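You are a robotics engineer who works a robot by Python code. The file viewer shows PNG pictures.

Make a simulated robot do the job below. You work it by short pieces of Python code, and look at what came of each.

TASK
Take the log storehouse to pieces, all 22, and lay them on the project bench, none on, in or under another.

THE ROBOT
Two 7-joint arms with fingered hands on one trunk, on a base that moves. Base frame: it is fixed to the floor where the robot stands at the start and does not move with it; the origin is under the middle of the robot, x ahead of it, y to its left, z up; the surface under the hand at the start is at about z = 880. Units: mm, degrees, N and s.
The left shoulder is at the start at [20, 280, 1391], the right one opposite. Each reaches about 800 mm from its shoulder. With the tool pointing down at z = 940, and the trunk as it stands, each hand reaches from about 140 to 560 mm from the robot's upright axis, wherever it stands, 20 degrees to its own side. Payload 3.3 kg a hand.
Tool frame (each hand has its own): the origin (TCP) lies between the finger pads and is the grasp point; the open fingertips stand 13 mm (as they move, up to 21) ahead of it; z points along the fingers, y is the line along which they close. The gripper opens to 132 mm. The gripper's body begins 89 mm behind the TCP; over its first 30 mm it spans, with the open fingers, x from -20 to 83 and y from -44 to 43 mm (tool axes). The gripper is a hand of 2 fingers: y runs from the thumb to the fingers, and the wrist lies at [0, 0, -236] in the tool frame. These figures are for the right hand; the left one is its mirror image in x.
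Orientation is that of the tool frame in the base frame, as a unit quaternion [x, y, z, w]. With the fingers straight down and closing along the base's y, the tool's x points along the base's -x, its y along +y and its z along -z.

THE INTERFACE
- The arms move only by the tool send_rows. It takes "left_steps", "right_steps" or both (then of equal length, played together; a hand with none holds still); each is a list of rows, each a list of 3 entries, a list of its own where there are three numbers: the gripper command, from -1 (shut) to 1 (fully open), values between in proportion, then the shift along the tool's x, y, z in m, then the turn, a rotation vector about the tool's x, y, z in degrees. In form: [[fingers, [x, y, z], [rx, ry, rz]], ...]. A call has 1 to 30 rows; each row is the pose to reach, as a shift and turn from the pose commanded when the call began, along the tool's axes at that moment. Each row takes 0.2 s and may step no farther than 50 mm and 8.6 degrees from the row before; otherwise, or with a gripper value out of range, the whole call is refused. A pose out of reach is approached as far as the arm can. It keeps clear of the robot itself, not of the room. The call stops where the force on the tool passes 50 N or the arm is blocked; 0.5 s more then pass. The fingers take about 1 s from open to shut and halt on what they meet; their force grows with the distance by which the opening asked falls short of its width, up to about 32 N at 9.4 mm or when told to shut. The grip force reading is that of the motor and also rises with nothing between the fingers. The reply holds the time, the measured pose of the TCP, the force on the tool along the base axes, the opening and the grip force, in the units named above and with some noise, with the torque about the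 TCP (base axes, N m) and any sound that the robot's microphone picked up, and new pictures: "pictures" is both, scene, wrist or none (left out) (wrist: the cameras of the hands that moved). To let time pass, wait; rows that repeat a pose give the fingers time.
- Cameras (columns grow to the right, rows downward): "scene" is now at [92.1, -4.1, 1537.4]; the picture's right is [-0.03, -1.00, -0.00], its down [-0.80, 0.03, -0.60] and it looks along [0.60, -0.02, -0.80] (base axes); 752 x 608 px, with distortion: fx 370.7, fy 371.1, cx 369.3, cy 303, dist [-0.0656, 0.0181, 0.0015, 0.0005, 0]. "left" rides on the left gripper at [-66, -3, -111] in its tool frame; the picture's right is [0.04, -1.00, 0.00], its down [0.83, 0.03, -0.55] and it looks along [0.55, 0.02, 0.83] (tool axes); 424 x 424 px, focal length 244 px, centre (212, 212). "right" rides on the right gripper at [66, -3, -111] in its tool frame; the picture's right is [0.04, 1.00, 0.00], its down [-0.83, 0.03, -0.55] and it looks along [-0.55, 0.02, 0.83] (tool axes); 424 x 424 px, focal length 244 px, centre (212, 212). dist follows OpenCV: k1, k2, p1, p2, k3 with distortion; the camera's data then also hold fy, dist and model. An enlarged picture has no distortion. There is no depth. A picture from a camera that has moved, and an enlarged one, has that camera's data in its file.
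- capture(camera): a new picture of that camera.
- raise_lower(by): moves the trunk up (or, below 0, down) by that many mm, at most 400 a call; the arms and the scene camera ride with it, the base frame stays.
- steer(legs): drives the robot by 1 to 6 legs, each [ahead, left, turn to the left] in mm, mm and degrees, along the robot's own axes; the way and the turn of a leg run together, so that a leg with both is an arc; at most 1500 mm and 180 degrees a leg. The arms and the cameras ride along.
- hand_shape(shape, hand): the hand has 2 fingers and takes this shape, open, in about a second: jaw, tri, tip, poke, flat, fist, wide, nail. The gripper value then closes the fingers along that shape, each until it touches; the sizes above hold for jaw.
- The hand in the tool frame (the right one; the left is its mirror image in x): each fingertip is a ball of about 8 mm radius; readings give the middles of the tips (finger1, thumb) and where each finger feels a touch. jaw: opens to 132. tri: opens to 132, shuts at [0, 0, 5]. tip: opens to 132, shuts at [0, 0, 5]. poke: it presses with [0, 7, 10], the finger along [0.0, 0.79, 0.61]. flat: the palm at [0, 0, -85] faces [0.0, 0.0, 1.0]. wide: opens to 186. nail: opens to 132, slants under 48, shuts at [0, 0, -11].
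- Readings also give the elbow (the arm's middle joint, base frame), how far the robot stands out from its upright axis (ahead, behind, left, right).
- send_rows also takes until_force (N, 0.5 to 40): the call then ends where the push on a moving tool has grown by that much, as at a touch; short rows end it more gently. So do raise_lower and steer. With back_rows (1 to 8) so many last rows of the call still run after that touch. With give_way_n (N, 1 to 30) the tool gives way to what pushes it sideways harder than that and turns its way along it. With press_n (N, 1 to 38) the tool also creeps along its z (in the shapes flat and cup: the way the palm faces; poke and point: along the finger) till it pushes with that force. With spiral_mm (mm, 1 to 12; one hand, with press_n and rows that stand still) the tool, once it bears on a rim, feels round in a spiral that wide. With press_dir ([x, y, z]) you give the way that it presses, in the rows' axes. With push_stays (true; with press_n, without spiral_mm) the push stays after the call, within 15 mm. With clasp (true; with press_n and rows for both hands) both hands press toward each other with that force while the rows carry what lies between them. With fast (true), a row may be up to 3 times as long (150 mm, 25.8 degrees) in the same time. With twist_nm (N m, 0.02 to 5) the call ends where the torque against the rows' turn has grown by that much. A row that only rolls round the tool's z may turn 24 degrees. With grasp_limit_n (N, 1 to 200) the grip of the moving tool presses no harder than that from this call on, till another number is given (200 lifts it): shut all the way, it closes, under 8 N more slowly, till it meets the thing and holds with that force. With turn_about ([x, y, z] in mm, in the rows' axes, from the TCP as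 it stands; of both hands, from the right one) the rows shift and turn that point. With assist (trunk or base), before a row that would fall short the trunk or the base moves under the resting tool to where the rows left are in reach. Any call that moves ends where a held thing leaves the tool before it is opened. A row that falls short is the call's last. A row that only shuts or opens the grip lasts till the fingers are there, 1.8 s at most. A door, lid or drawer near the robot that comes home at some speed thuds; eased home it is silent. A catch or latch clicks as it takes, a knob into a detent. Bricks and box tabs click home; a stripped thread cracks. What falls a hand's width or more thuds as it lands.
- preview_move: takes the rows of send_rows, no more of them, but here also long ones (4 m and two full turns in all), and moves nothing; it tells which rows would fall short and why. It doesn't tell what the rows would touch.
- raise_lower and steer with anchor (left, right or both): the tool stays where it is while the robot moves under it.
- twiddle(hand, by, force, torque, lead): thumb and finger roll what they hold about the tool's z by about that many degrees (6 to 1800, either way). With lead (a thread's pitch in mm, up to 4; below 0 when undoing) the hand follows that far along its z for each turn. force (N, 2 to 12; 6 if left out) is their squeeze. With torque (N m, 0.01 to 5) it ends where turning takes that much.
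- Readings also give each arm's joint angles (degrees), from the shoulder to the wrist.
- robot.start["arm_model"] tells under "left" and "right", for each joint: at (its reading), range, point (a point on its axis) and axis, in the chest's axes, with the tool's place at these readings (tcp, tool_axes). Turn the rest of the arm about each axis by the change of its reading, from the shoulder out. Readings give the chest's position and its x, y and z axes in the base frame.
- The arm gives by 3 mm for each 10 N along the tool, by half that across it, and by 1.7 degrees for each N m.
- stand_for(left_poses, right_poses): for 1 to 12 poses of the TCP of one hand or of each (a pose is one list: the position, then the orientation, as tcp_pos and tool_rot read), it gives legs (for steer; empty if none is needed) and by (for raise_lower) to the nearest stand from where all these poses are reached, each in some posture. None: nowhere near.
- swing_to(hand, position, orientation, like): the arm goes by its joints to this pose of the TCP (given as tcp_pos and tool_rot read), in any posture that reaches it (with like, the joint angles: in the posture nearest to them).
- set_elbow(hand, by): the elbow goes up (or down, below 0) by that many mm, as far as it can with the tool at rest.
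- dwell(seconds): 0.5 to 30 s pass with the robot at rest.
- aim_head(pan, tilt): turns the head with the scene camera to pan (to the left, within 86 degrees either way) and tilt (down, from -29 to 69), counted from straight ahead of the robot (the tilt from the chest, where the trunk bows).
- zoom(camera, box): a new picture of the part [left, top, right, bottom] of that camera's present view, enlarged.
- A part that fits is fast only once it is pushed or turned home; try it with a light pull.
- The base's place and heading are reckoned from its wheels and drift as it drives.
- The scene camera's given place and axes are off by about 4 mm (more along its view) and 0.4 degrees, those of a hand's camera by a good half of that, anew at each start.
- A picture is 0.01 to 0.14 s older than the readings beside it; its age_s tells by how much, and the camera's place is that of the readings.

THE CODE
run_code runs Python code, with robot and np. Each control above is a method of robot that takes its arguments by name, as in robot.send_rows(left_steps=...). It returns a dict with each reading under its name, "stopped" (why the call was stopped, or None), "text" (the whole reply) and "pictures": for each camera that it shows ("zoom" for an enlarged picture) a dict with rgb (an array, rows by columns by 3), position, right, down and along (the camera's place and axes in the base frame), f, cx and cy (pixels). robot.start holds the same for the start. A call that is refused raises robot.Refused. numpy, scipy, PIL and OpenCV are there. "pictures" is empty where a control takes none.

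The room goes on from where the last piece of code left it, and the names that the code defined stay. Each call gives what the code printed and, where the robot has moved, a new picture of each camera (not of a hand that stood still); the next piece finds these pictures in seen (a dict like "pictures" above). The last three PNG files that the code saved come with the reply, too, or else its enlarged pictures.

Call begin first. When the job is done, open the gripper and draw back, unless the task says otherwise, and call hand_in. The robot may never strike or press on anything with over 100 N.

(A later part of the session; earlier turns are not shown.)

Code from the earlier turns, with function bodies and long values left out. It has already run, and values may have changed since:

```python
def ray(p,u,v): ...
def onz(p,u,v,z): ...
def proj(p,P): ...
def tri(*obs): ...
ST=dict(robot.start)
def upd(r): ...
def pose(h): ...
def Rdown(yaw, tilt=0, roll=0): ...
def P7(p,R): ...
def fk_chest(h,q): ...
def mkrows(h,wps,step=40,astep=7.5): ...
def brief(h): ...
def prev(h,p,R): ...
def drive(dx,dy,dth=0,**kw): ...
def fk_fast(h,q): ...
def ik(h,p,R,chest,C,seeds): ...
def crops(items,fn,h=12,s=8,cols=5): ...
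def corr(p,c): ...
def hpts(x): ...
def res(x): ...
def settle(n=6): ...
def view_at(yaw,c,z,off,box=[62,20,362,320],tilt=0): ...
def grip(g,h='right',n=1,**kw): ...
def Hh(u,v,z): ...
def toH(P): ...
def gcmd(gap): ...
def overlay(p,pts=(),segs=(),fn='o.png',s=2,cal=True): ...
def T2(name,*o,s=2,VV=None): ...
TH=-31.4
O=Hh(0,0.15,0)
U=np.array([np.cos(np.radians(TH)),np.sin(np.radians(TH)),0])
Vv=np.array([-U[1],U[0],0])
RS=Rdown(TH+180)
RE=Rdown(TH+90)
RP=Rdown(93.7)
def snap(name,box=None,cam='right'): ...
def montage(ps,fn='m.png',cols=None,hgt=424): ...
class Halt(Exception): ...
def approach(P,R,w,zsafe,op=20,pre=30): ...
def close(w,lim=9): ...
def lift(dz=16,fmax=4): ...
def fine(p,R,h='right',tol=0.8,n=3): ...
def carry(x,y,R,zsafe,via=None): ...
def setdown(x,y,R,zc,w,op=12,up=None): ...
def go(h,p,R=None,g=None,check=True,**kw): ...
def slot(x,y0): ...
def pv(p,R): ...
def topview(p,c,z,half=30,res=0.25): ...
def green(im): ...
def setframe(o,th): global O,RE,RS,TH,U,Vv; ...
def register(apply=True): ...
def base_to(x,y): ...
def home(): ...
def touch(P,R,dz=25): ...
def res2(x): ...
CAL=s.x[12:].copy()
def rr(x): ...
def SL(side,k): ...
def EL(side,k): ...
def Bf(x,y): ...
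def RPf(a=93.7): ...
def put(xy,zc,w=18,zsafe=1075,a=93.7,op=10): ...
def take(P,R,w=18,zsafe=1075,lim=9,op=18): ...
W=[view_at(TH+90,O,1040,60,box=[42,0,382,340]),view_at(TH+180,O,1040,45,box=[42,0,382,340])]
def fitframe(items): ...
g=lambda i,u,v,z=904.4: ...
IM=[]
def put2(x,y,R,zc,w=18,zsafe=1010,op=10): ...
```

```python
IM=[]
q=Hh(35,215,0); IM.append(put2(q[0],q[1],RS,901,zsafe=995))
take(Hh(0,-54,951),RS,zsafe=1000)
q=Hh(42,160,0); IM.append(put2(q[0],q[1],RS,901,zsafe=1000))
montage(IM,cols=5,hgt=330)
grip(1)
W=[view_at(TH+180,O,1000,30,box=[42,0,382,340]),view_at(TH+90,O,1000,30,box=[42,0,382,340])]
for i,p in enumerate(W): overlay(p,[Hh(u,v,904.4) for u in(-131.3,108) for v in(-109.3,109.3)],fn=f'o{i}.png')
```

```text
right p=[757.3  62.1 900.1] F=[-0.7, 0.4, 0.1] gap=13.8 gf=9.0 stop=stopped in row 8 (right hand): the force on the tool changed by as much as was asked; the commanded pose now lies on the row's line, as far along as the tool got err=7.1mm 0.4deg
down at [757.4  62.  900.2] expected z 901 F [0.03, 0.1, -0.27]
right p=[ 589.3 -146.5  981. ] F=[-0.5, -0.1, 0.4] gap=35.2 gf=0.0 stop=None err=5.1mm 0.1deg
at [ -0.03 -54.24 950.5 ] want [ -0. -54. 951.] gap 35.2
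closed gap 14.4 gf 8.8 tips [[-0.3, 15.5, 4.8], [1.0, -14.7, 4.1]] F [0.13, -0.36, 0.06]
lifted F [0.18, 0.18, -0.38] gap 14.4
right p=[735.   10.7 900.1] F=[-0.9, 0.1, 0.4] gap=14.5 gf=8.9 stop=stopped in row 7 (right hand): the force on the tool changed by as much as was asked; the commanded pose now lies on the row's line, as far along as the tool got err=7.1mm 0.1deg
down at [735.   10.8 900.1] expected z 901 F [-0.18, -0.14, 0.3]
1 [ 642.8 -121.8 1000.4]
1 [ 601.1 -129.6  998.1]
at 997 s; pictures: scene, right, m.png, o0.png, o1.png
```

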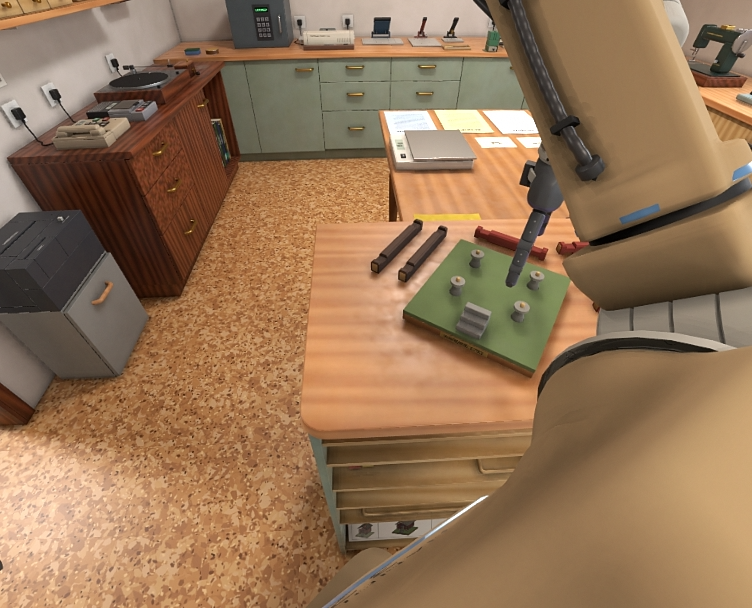

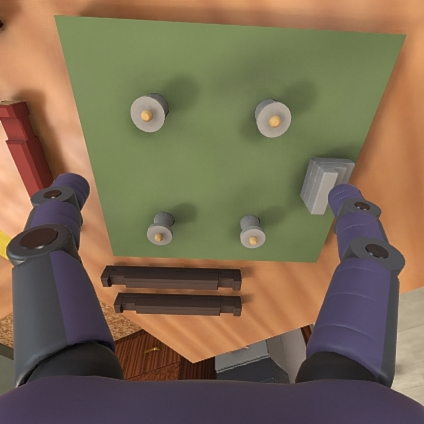

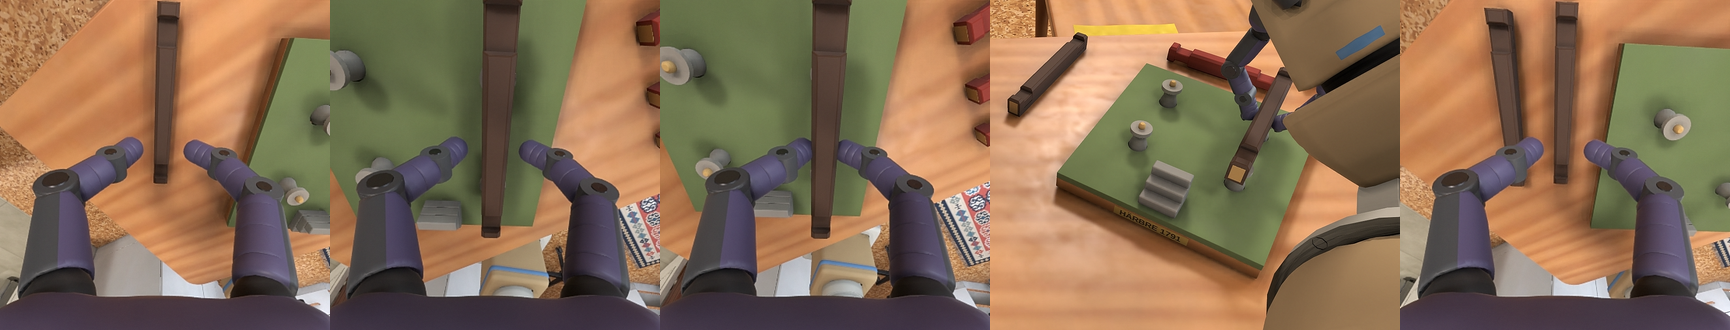

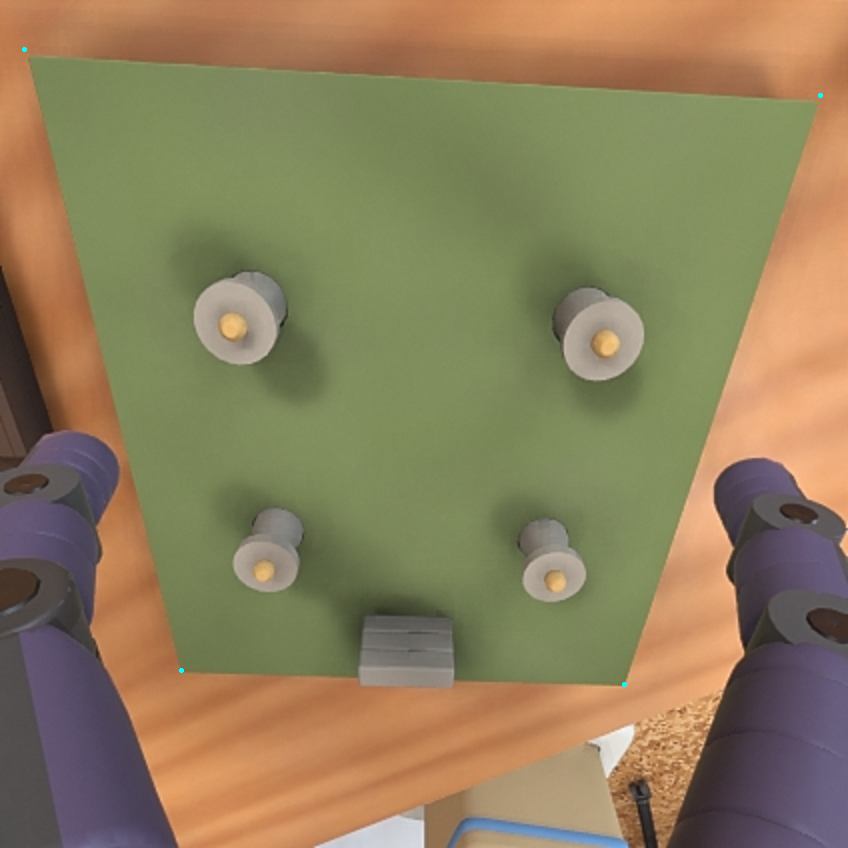

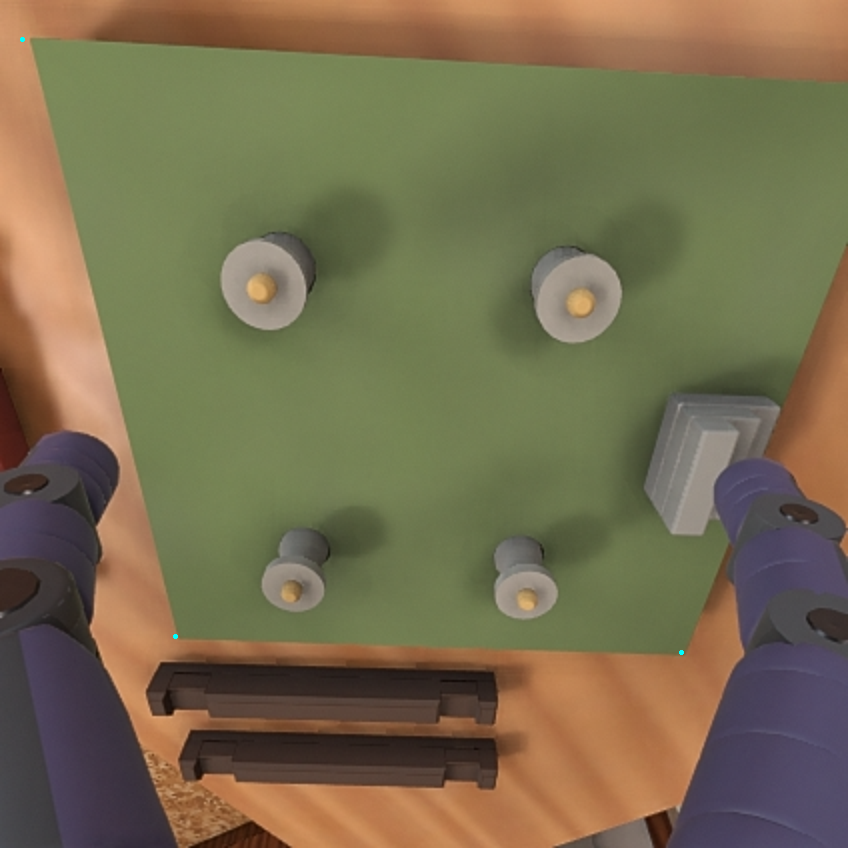

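```python
Wc=[corr(p,CAL) for p in W]
PO={}
PO['BL']=T2('BL',(0,237,320),(1,294,584)); PO['BR']=T2('BR',(0,603,338),(1,264,283)); PO['FL']=T2('FL',(0,267,563),(1,526,591)); PO['FR']=T2('FR',(0,554,574),(1,577,297))
T2('pegBR',(0,606,343),(1,261,288)); T2('pegFL',(0,263,572),(1,527,601))
print('disc dia',np.linalg.norm(g(1,222,283,930)-g(1,307,283,930)))
for n,i,u,v in [('BL',0,237,320),('BL',1,294,584),('BR',0,603,338),('BR',1,264,283),('FL',0,267,563),('FL',1,526,591),('FR',0,554,574),('FR',1,577,297)]: print(n,toH(g(i,u,v,930)))
go('right',Hh(-42,-135,965),RE,quiet=True,step=15); settle()
a=snap('a',[160,200,280,320]); b=snap('b',[430,255,550,345],'scene'); c=snap('c')
montage([a,b,c],hgt=500); SIDE=a
```

```text
BL [ 44.73  54.93 927.79] [0.8, 0.8]
BR [ 44.64 -55.5  927.41] [0.3, 0.3]
FL [-46.    54.79 927.57] [0.6, 0.6]
FR [-45.88 -55.58 927.8 ] [0.3, 0.3]
pegBR [ 44.52 -55.21 932.14] [0.4, 0.4]
pegFL [-45.64  54.93 933.49] [0.5, 0.5]
disc dia 24.105555007058857
BL [ 45.99  53.66 930.  ]
BL [ 43.71  53.9  930.  ]
BR [ 45.62 -54.95 930.  ]
BR [ 43.77 -55.84 930.  ]
FL [-43.51  53.66 930.  ]
FL [-45.82  53.41 930.  ]
FR [-43.94 -55.05 930.  ]
FR [-45.52 -55.88 930.  ]
at 1001 s; pictures: scene, right, m.png
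```

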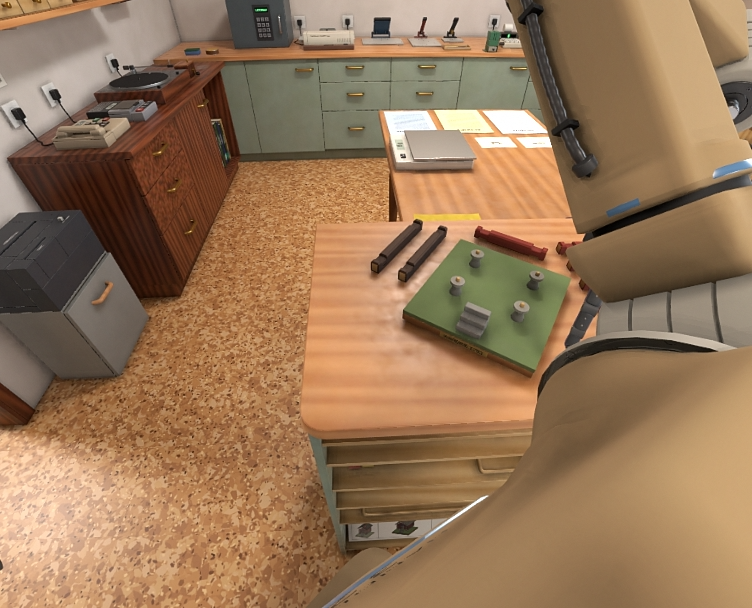

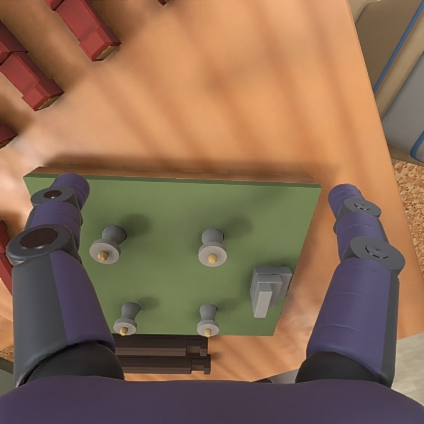

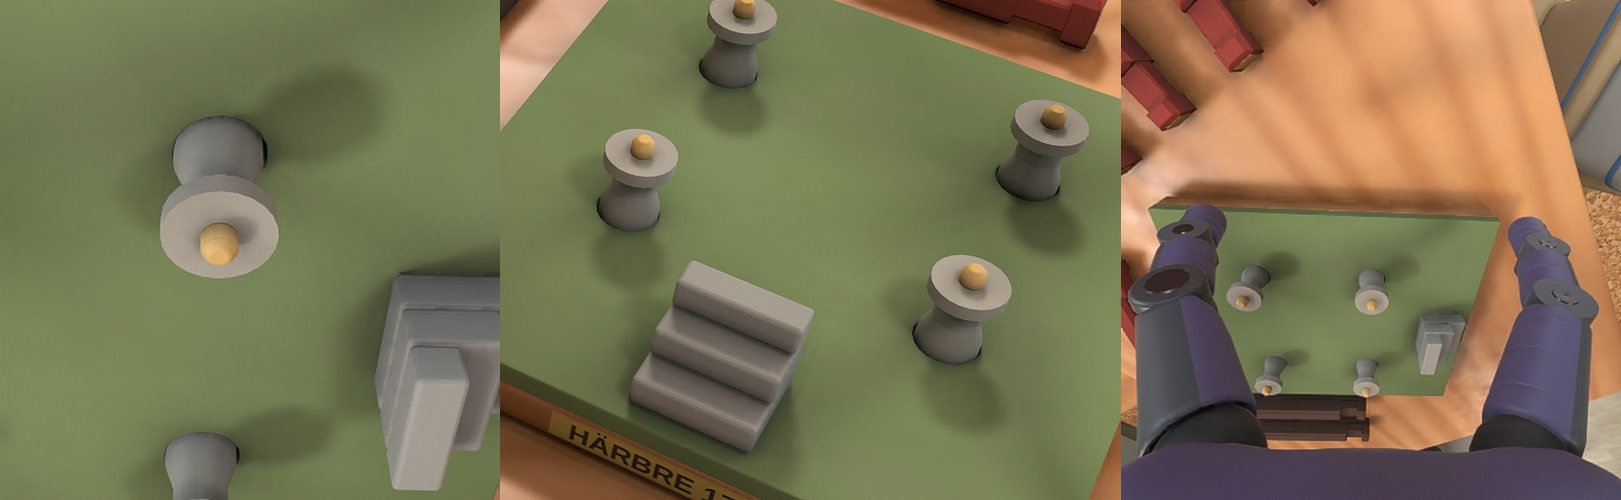

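```python
PP=[(630,165),(568,145),(518,88),(482,32)]
for p in PP+[(520,-238)]: print(p,pv((*p,905),RE),pv((*p,985),RE))
def PZ(su,sv): return Hh(su*45-0.2,sv*54.8-0.4,922)
go('right',Hh(-42,-135,985),RE,quiet=True,step=15)
approach(PZ(1,1),RE,24,985,op=20)
a=snap('a',[132,120,292,280]); a2=snap('a',[440,215,520,295],'scene')
montage([a,a2])
```

```text
(630, 165) ok ok
(568, 145) ok ok
(518, 88) ok ok
(482, 32) ok ok
(520, -238) ok ok
at [ 45.8   54.37 922.5 ] want [ 44.8  54.4 922. ] gap 43.8
at 1020 s; pictures: scene, right, m.png
```

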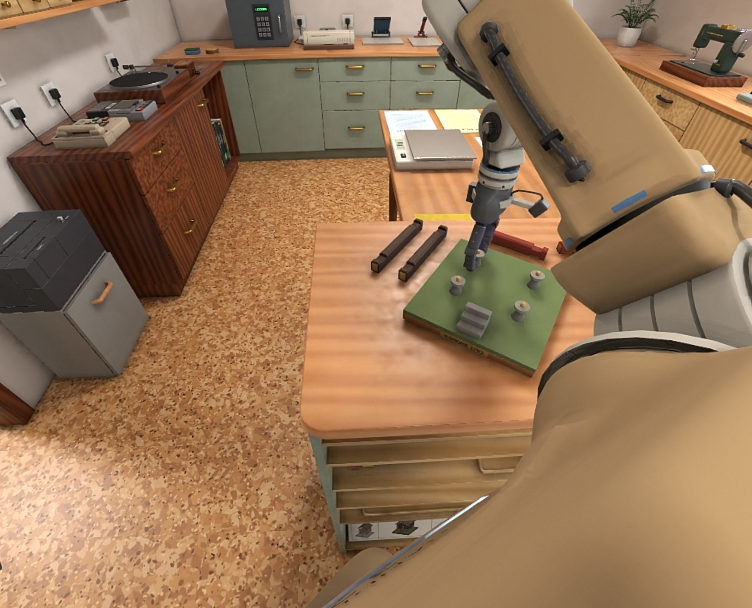

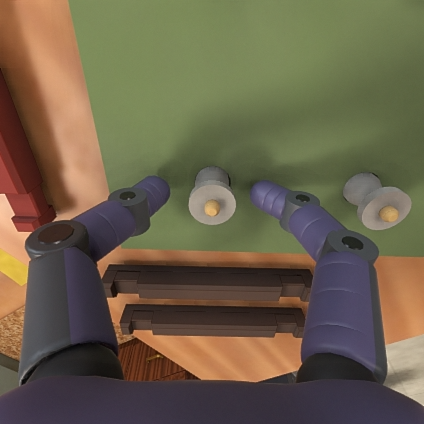

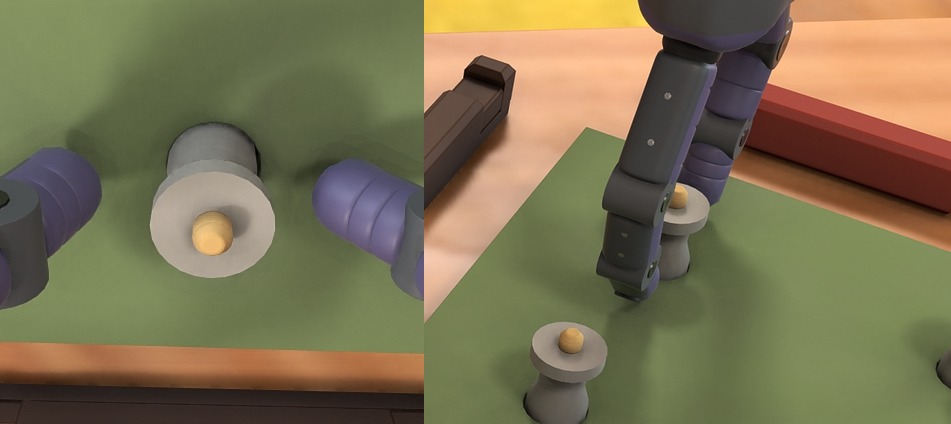

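```python
P,R=pose('right'); print('cap in tool',R.inv().apply(onz(corr(a,CAL),212.5*424/424,224*1.0,930)-P))
def close2(lo,hi,lim):
    grip(-1,grasp_limit_n=lim)
    for i in range(4):
        r=grip(-1)
        if r['right_grip_force']>lim*0.7: break
    print('closed gap',r['right_finger_gap'],'gf',r['right_grip_force'],'tips',r['right_fingertips'],r.get('right_touch'),'F',r['right_mean force'] if 'right_mean force' in r else r['right_ft_force'])
    if not (lo<r['right_finger_gap']<hi): raise Halt('odd gap')
close2(8,26,7)
b=snap('b',[132,120,292,280])
lift(24,3)
c=snap('c',[440,205,520,285],'scene'); d=snap('d',[132,120,292,280])
montage([b,d,c])
```

```text
cap in tool [ 1.64  0.66 -7.5 ]
closed gap 15.7 gf 6.7 tips [[-0.1, 14.3, 5.3], [0.2, -15.4, 3.9]] [[0.1, 8.3, 5.1], [-0.3, -10.9, -2.9]] F [-2.44, 1.16, 0.03]
lifted F [0.08, -0.05, 0.01] gap 15.6
at 1026 s; pictures: scene, right, m.png
```

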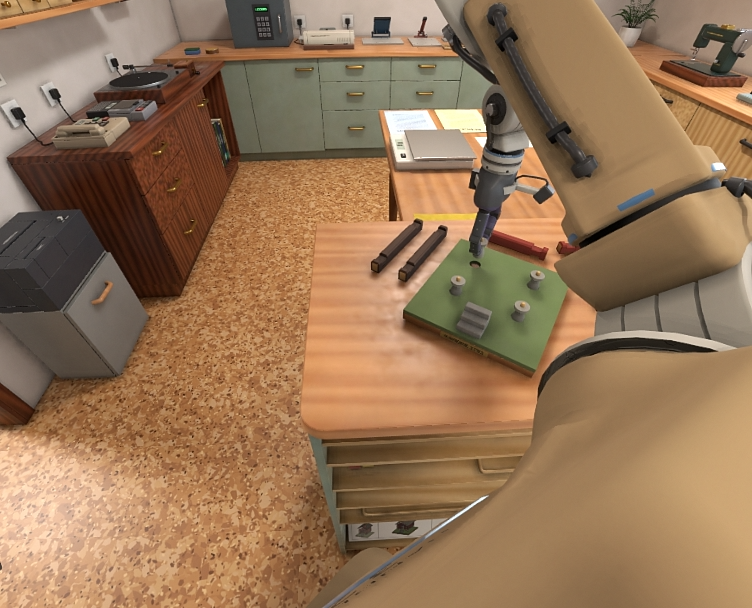

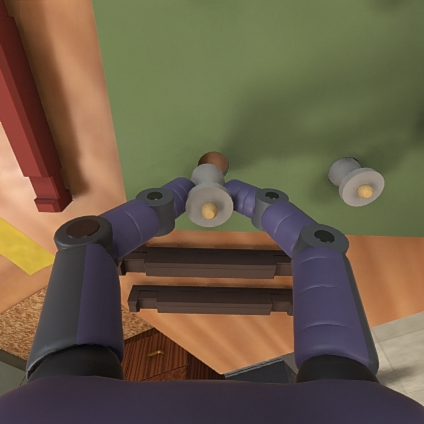

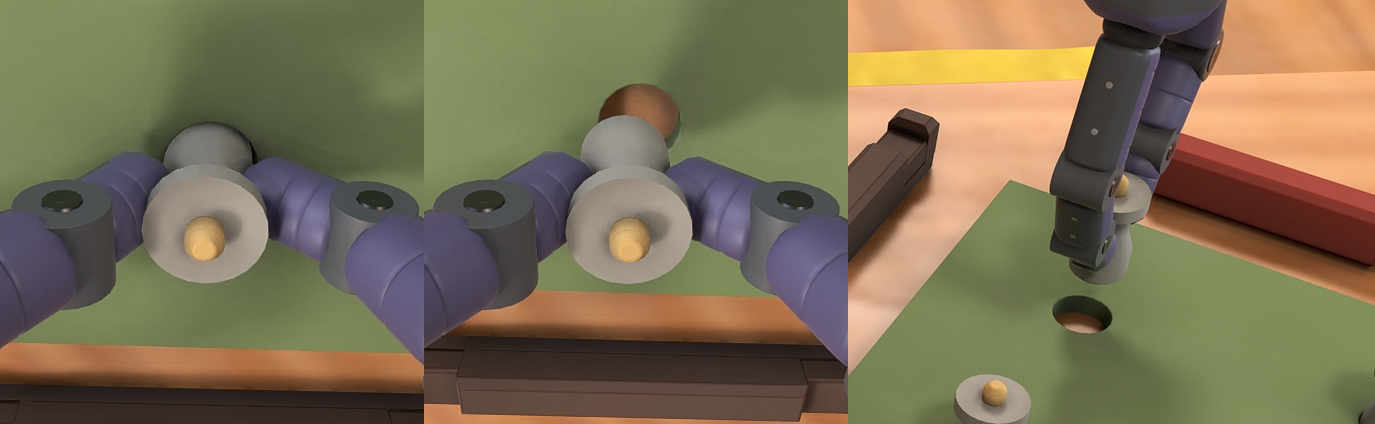

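```python
carry(*PP[0],RE,985)
setdown(*PP[0],RE,905,24,op=14,up=80)
a=snap('a',[132,60,292,220]); b=snap('b',[300,220,460,380],'scene')
montage([a,b])
```

```text
right p=[633.2 167.4 985.1] F=[0.7, -1.0, 0.3] gap=15.5 gf=6.9 stop=None err=4.0mm 0.2deg
right p=[630.9 164.4 905.1] F=[0.5, 0.3, 1.4] gap=14.4 gf=6.8 stop=stopped in row 8 (right hand): the force on the tool changed by as much as was asked; the commanded pose now lies on the row's line, as far along as the tool got err=8.2mm 0.4deg
down at [629.7 165.8 905.4] expected z 905 F [-0.23, -0.14, 1.43]
at 1045 s; pictures: scene, right, m.png
```

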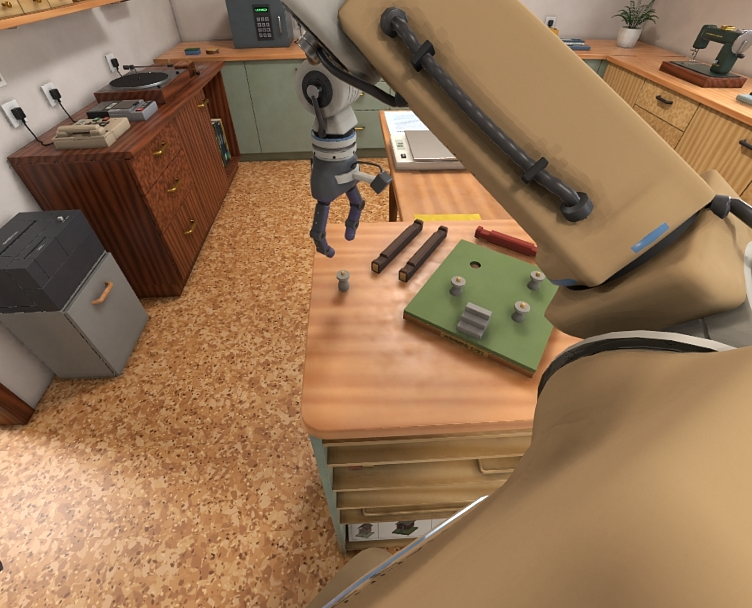

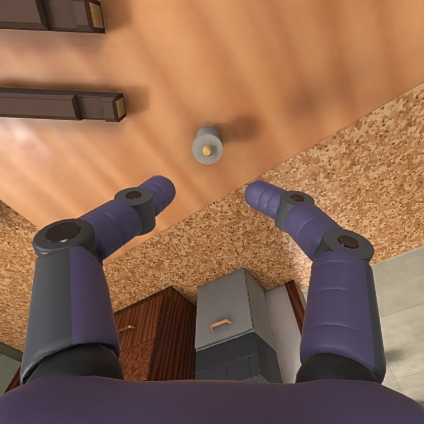

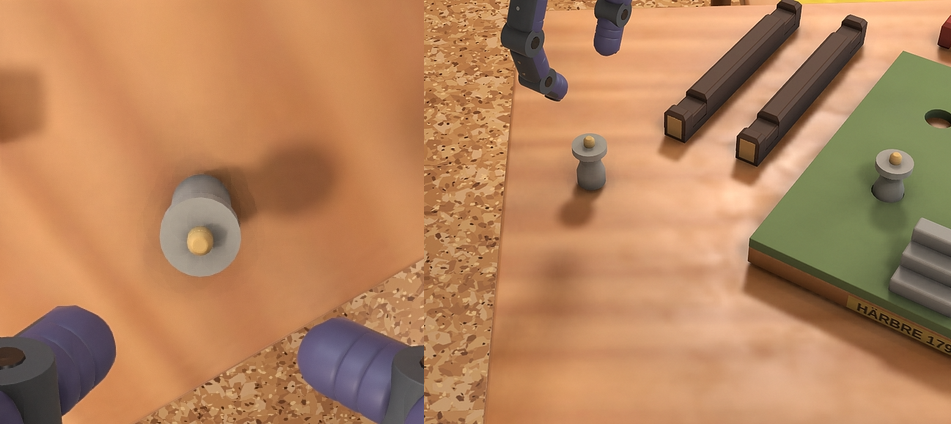

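```python
IM=[]
def post(su,sv,xy):
    approach(PZ(su,sv)-0.3*U-1.0*Vv,RE,24,985,op=20)
    IM.append(snap('a',[132,120,292,280]))
    try:
        close2(8,26,7); lift(24,3)
    finally:
        IM.append(snap('d',[132,120,292,280])); montage(IM,cols=4,hgt=330)
    carry(*xy,RE,985); setdown(*xy,RE,905,24,op=14,up=80)
    IM.append(snap('a')); IM.append(snap('b',[300,220,580,420],'scene')); montage(IM,cols=4,hgt=330)
post(1,-1,PP[1])
post(-1,1,PP[2])
```

```text
at [ 43.45 -56.08 921.3 ] want [ 44.5 -56.2 922. ] gap 42.9
closed gap 11.8 gf 6.7 tips [[0.5, 14.7, 5.3], [-0.6, -13.0, 4.9]] [[-1.0, 9.4, 4.5], [-0.1, -7.6, 5.1]] F [-0.15, 0.42, 0.53]
lifted F [-0.11, -0.01, -0.08] gap 11.7
right p=[572.5 145.3 981.5] F=[-0.4, 0.7, -0.5] gap=11.5 gf=7.0 stop=None err=5.7mm 0.3deg
right p=[567.2 146.  904.5] F=[0.0, -0.5, 0.5] gap=12.8 gf=7.2 stop=stopped in row 9 (right hand): the force on the tool changed by as much as was asked; the commanded pose now lies on the row's line, as far along as the tool got err=7.6mm 0.1deg
down at [567.2 146.  904.5] expected z 905 F [0.17, 0.05, 0.92]
at [-45.95  54.18 922.8 ] want [-45.5  53.4 922. ] gap 43.7
closed gap 13.5 gf 6.8 tips [[0.2, 15.1, 5.8], [0.1, -13.3, 4.0]] [[-0.8, 10.1, 4.4], [-1.7, -7.0, 4.3]] F [-0.44, 0.18, -0.22]
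lifted F [-0.16, 0.55, -0.13] gap 13.1
right p=[516.6  88.3 906.3] F=[-0.5, -0.3, 1.3] gap=11.9 gf=6.8 stop=stopped in row 7 (right hand): the force on the tool changed by as much as was asked; the commanded pose now lies on the row's line, as far along as the tool got err=9.4mm 0.1deg
down at [516.6  88.3 906.3] expected z 905 F [0.46, -0.09, 1.36]
at 1132 s; pictures: scene, right, m.png
```

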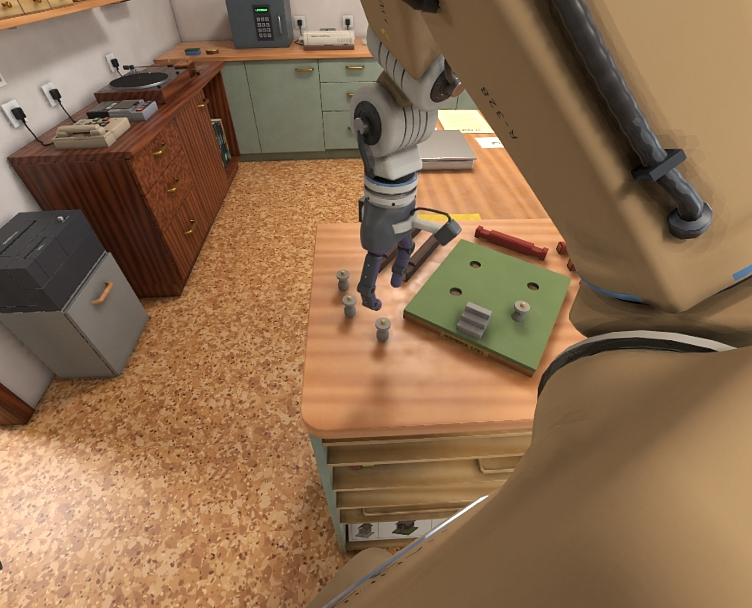

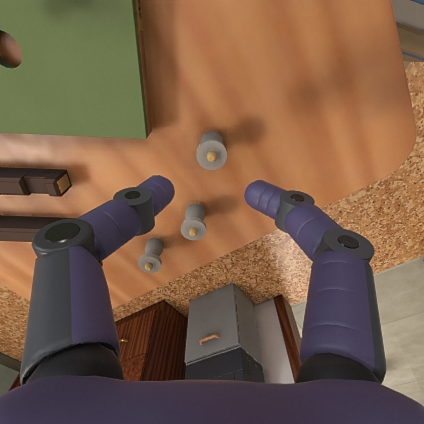

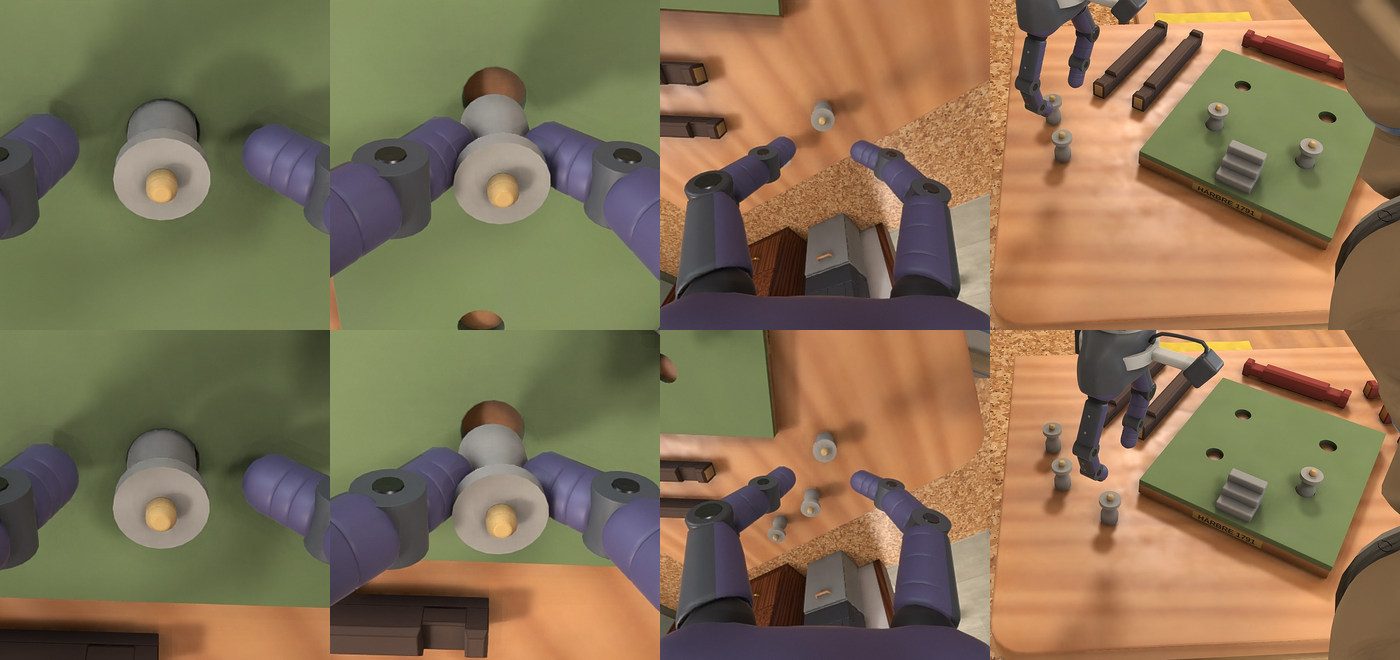

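```python
IM=[]
post(-1,-1,PP[3])
approach(Hh(-101.5,0.8,924),RS,40,985,op=18,pre=35)
IM.append(snap('a')); IM.append(snap('b',[420,260,540,380],'scene')); montage(IM,cols=3,hgt=400)
```

```text
at [-44.3  -57.16 923.  ] want [-45.5 -56.2 922. ] gap 43.1
closed gap 10.4 gf 6.5 tips [[0.3, 16.5, 3.9], [0.5, -10.8, 5.4]] [[-0.3, 11.5, 4.4], [-1.6, -4.8, 5.4]] F [0.03, -0.3, -0.43]
lifted F [0.37, -0.08, 0.18] gap 10.4
right p=[481.6  31.7 905.8] F=[-0.1, -0.8, -0.1] gap=11.2 gf=7.1 stop=stopped in row 6 (right hand): the force on the tool changed by as much as was asked; the commanded pose now lies on the row's line, as far along as the tool got err=8.8mm 0.3deg
down at [481.7  31.7 906. ] expected z 905 F [-0.07, -0.03, -0.12]
at [-101.38    1.34  923.4 ] want [-101.5    0.8  924. ] gap 57.4
at 1192 s; pictures: scene, right, m.png
```

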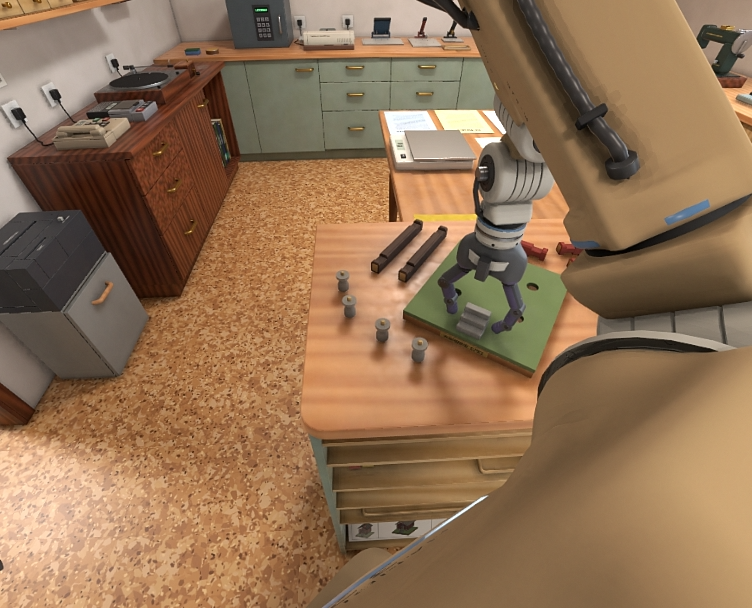

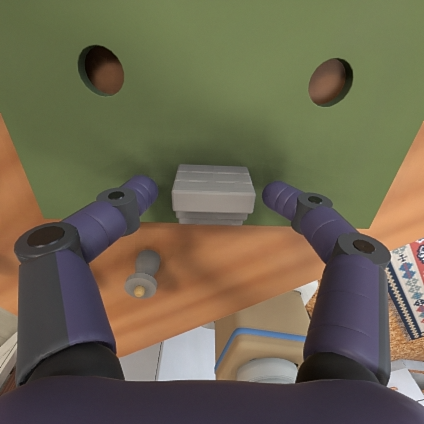

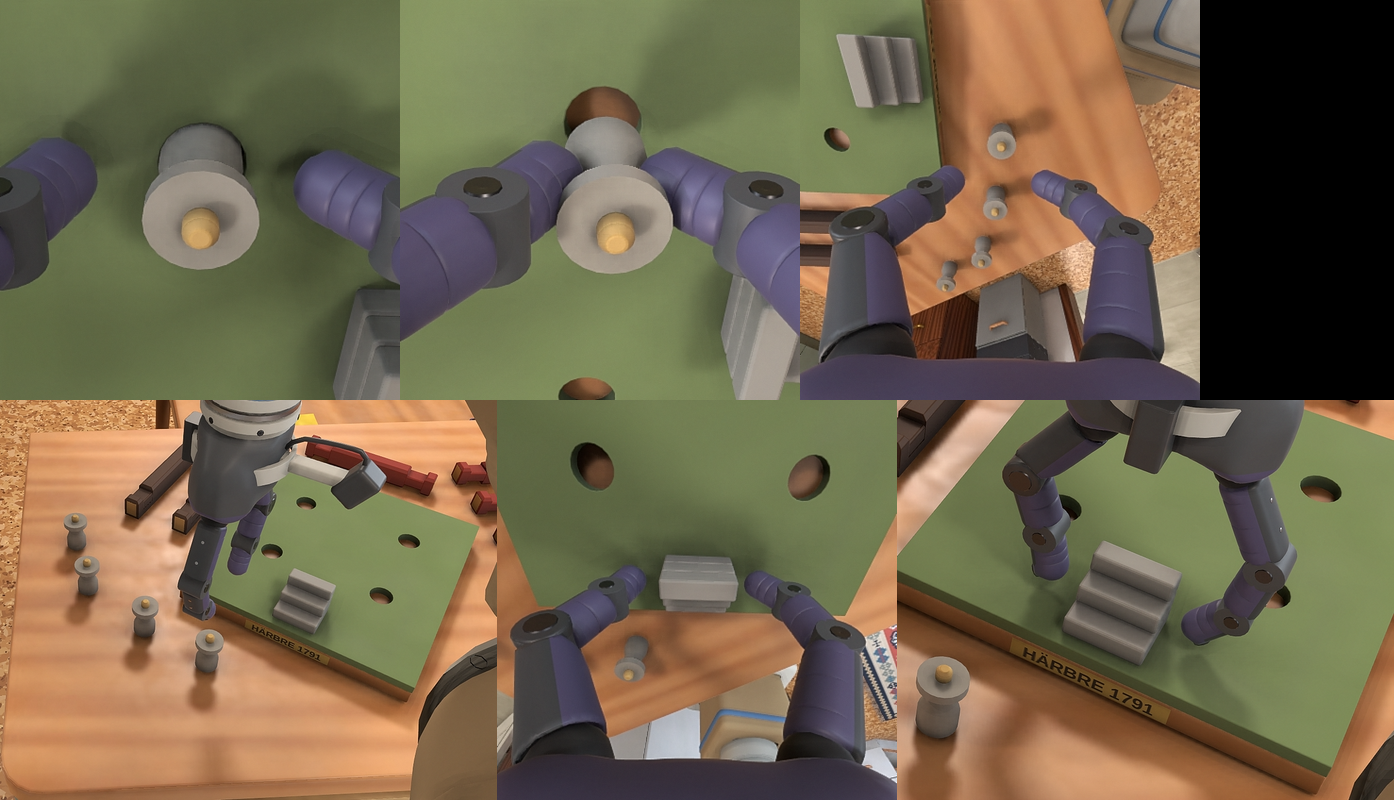

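```python
close2(30,46,8)
IM=[snap('a')]
try: lift(22,2.5)
finally:
    IM+= [snap('a'),snap('b',[420,250,540,370],'scene')]; montage(IM,hgt=424)
```

```text
closed gap 36.4 gf 8.1 tips [[0.1, 26.9, 4.6], [0.6, -24.4, 3.5]] [[-0.4, 20.4, 5.6], [0.6, -18.9, 4.2]] F [-0.59, 0.51, 0.46]
right p=[530.3 -52.6 923.7] F=[1.1, 0.3, -0.1] gap=36.6 gf=8.0 stop=stopped in row 2 (right hand): the force on the tool changed by as much as was asked; the commanded pose now lies on the row's line, as far along as the tool got err=21.4mm 0.0deg
Traceback (most recent call last):
  File "code62", line 4, in <module>
    try: lift(22,2.5)
         ~~~~^^^^^^^^
  File "code33", line 35, in lift
    if r['stopped']: raise Halt('lift stopped')
                     ^^^^^^^^^^^^^^^^^^^^^^^^^^
Halt: lift stopped
at 1195 s; pictures: scene, right, m.png
```

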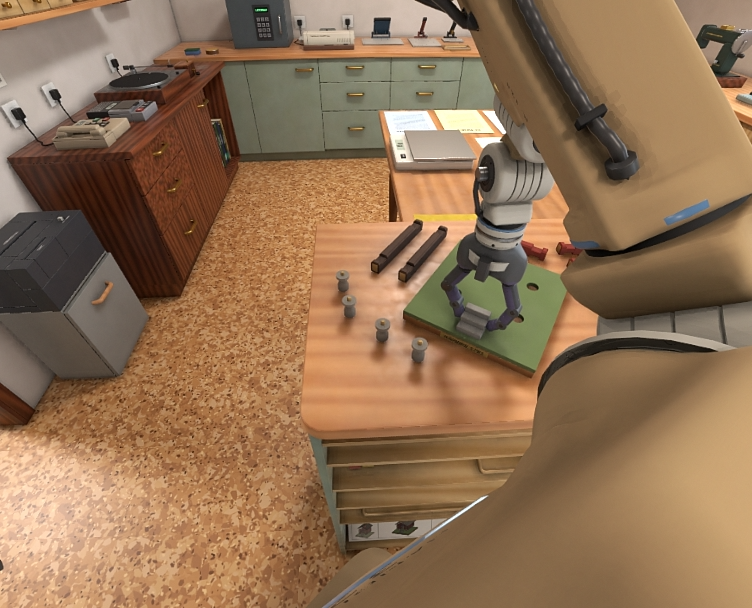

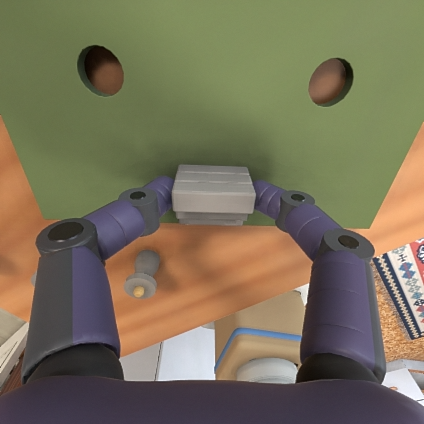

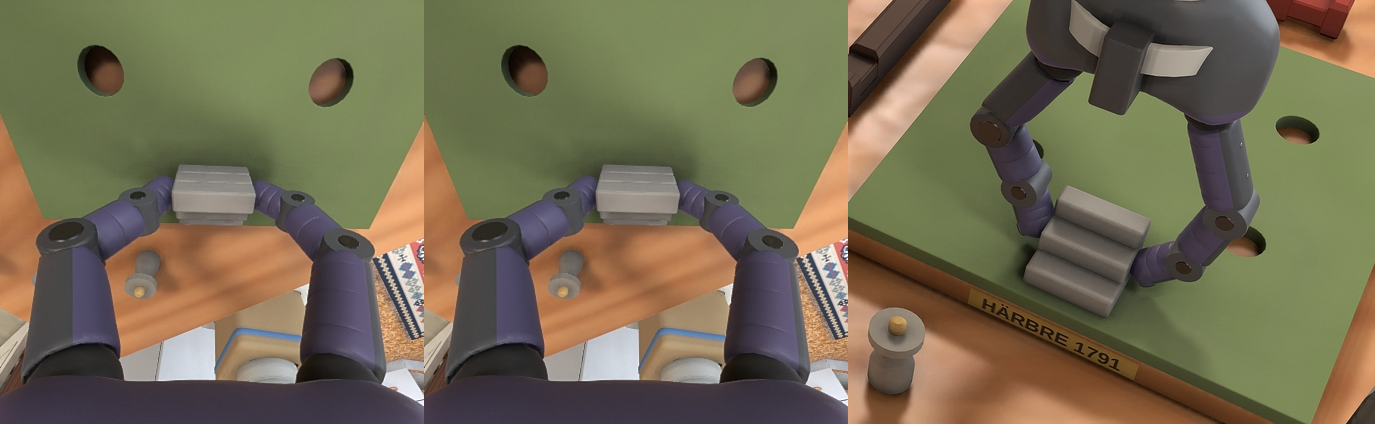

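```python
IM=[]
def fz():
    r=upd(robot.dwell(seconds=1.5)); print('z',r['right_tcp_pos'],'F',r['right_mean force'],'gap',r['right_finger_gap'],r['right_fingertips']); return r['right_mean force'][2]
fz(); IM.append(snap('b',[400,280,550,390],'scene'))
for i in range(5):
    upd(robot.send_rows(right_steps=[[-1,[0,0,-0.001],[0,0,0]]]*2))
    f=fz()
    if f<-3.5: break
IM.append(snap('b',[400,280,550,390],'scene')); montage(IM,hgt=560)
```

```text
z [530.3, -52.6, 923.7] F [-0.14, -0.73, -0.03] gap 36.6 [[0.1, 26.9, 4.6], [0.6, -24.4, 3.5]]
z [530.4, -52.9, 924.2] F [-0.35, 1.32, -2.74] gap 36.6 [[0.1, 26.9, 4.6], [0.6, -24.4, 3.5]]
z [531.6, -53.7, 923.8] F [1.19, -0.01, -3.16] gap 36.6 [[0.1, 26.9, 4.6], [0.6, -24.4, 3.5]]
z [530.3, -51.7, 926.3] F [-0.36, -0.7, -4.19] gap 36.2 [[0.1, 26.9, 4.6], [0.6, -24.4, 3.5]]
at 1202 s; pictures: scene, m.png
```

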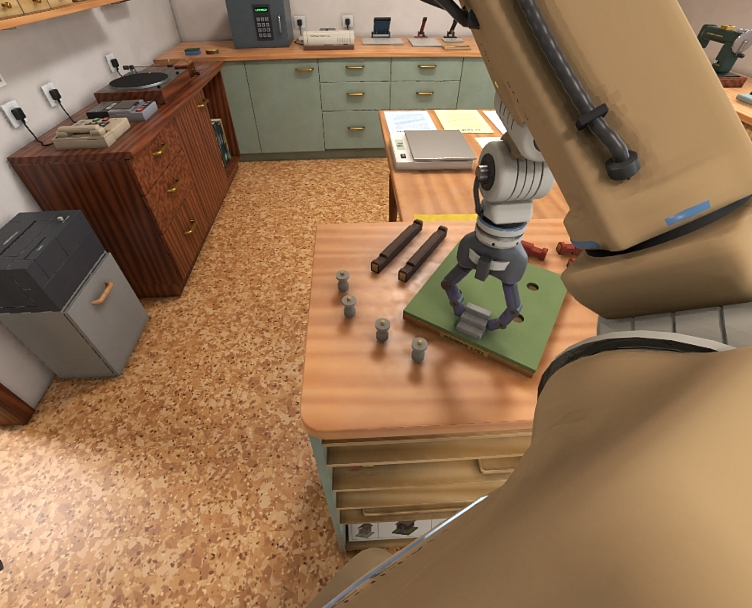

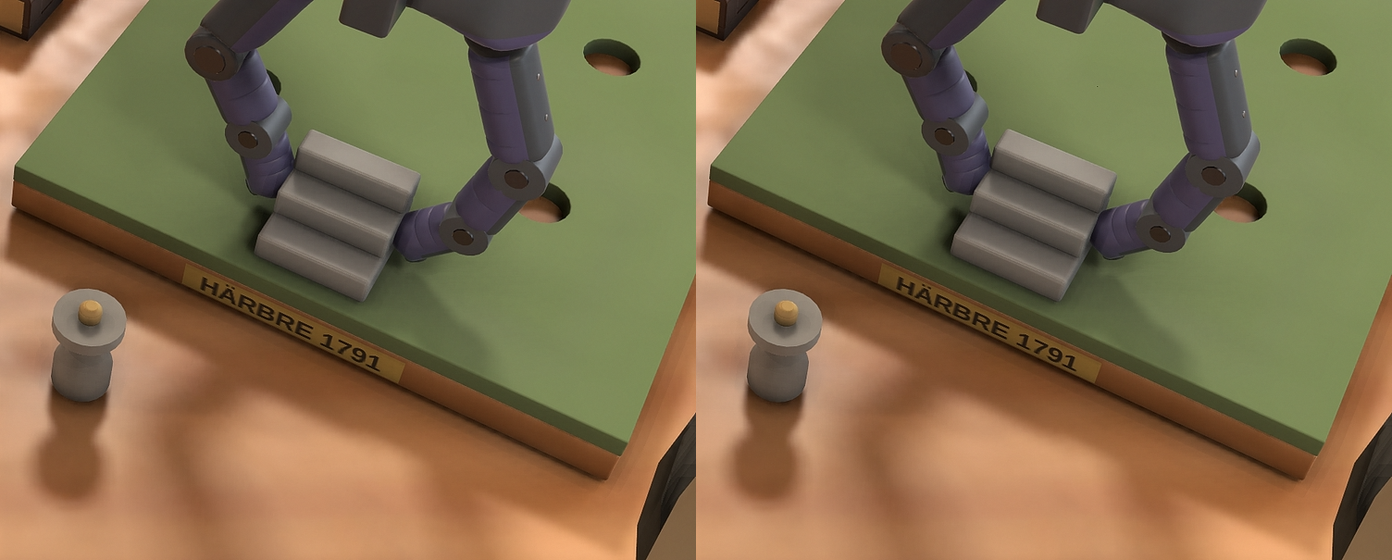

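```python
upd(robot.send_rows(right_steps=[[-1,[0,0,0.002],[0,0,0]]]*2)); fz()
grip(-1,grasp_limit_n=18); grip(-1); fz()
IM=[snap('b',[400,280,550,390],'scene')]; z0=pose('right')[0][2]
for i in range(8):
    upd(robot.send_rows(right_steps=[[-1,[0,0,-0.0013],[0,0,0]]]*2))
    f=fz()
    if f<-7 or pose('right')[0][2]>z0+7: break
IM.append(snap('b',[400,280,550,390],'scene')); montage(IM,hgt=560)
```

```text
z [530.4, -53.7, 924.3] F [-0.58, 1.08, -0.24] gap 36.2 [[0.1, 26.9, 4.6], [0.6, -24.4, 3.5]]
z [530.3, -53.8, 924.2] F [-0.74, 0.52, 0.0] gap 35.1 [[-0.1, 26.7, 4.5], [-0.6, -24.5, 3.9]]
z [530.4, -53.6, 924.5] F [-1.1, -0.71, -2.68] gap 34.9 [[-0.1, 26.7, 4.5], [-0.6, -24.5, 3.9]]
z [531.1, -52.1, 926.4] F [-0.4, -0.42, -2.81] gap 34.9 [[-0.1, 26.7, 4.5], [-0.6, -24.5, 3.9]]
z [530.5, -53.2, 927.1] F [0.57, 0.91, -4.9] gap 34.9 [[-0.1, 26.7, 4.5], [-0.6, -24.5, 3.9]]
z [530.8, -52.8, 928.7] F [-0.39, -0.64, -5.05] gap 34.9 [[-0.1, 26.7, 4.5], [-0.6, -24.5, 3.9]]
z [531.0, -52.6, 929.6] F [-0.58, -0.89, -5.24] gap 34.9 [[-0.1, 26.7, 4.5], [-0.6, -24.5, 3.9]]
z [531.6, -53.4, 931.7] F [2.16, -0.91, -5.54] gap 34.9 [[-0.1, 26.7, 4.5], [-0.6, -24.5, 3.9]]
at 1219 s; pictures: scene, right, m.png
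```

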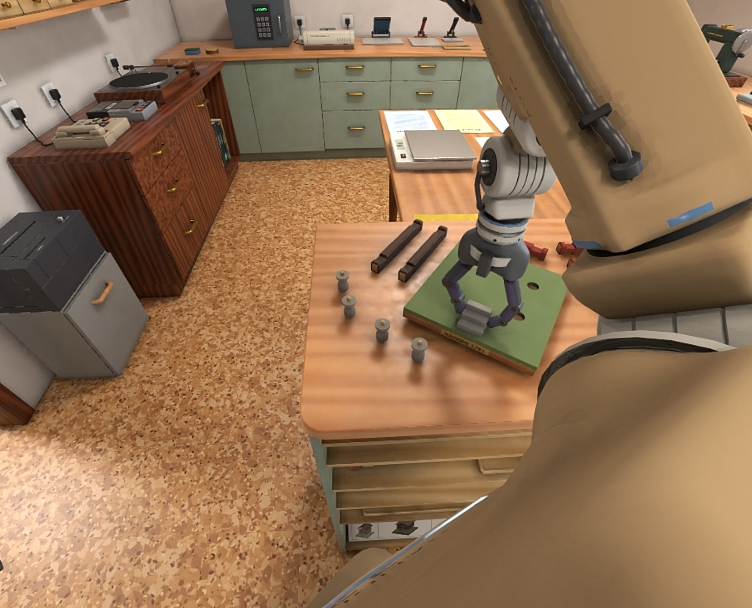

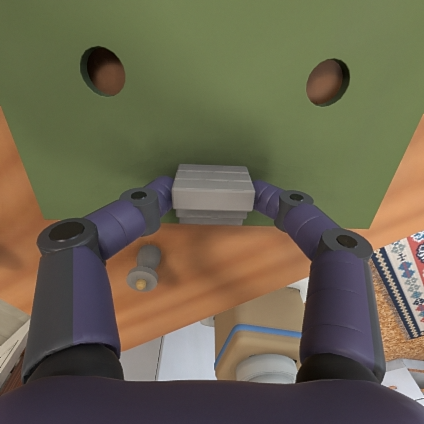

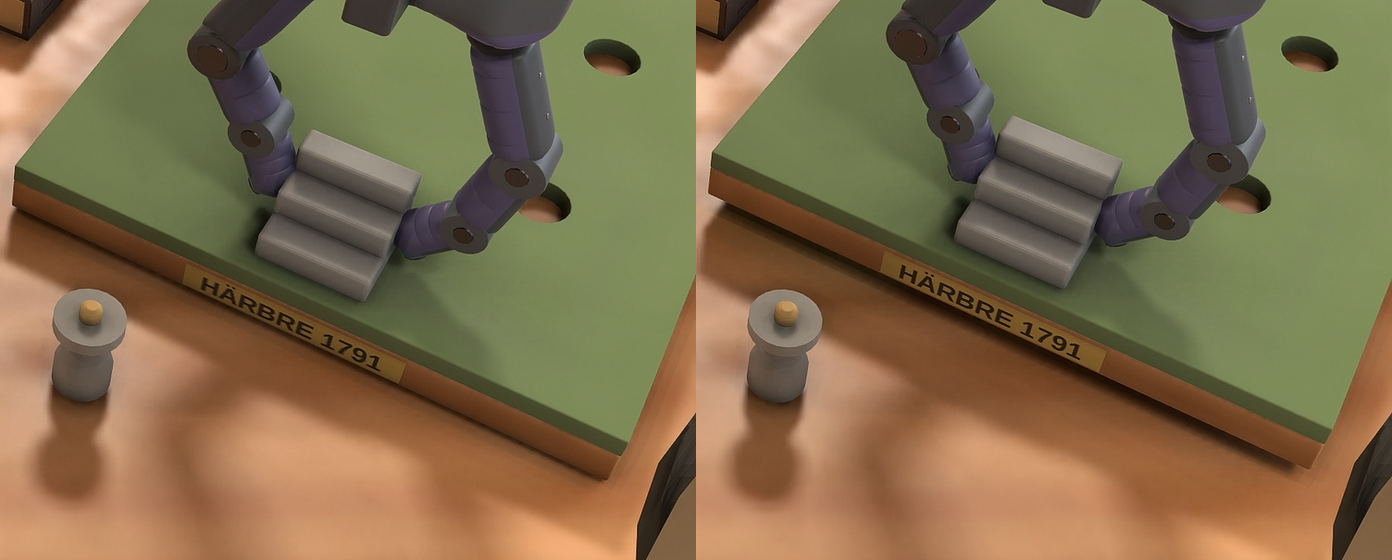

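```python
for i in range(8):
    upd(robot.send_rows(right_steps=[[-1,[0,0,0.0013],[0,0,0]]]*2))
    if fz()>-0.8: break
grip(gcmd(58),grasp_limit_n=200)
go('right',pose('right')[0]+[0,0,35],step=5,quiet=True)
go('right',pose('right')[0]+[0,0,110],step=15,quiet=True)
go('right',(560,-250,1100),RP,quiet=True)
r=upd(robot.raise_lower(by=200))
r=drive(-230,-330,-35)
r=upd(robot.aim_head(pan=-10,tilt=52))
```

```text
z [531.2, -54.0, 928.8] F [1.29, -0.73, -5.35] gap 34.9 [[-0.1, 26.7, 4.5], [-0.6, -24.5, 3.9]]
z [531.4, -53.0, 929.1] F [-1.15, -0.71, -4.96] gap 34.9 [[-0.1, 26.7, 4.5], [-0.6, -24.5, 3.9]]
z [531.2, -52.4, 927.4] F [-0.64, -0.11, -4.85] gap 34.9 [[-0.1, 26.7, 4.5], [-0.6, -24.5, 3.9]]
z [531.2, -53.6, 927.0] F [0.12, 0.49, -5.09] gap 34.9 [[-0.1, 26.7, 4.5], [-0.6, -24.5, 3.9]]
z [530.7, -52.7, 924.7] F [-1.07, -0.06, -4.99] gap 34.9 [[-0.1, 26.7, 4.5], [-0.6, -24.5, 3.9]]
z [530.7, -52.6, 924.4] F [-1.6, -1.38, -3.06] gap 34.9 [[-0.1, 26.7, 4.5], [-0.6, -24.5, 3.9]]
z [530.0, -52.6, 924.6] F [-1.2, -2.26, 0.93] gap 34.8 [[-0.1, 26.7, 4.5], [-0.6, -24.5, 3.9]]
base [-203.9, -259.4, 12.7] None
at 1249 s; pictures: scene, right, left
```

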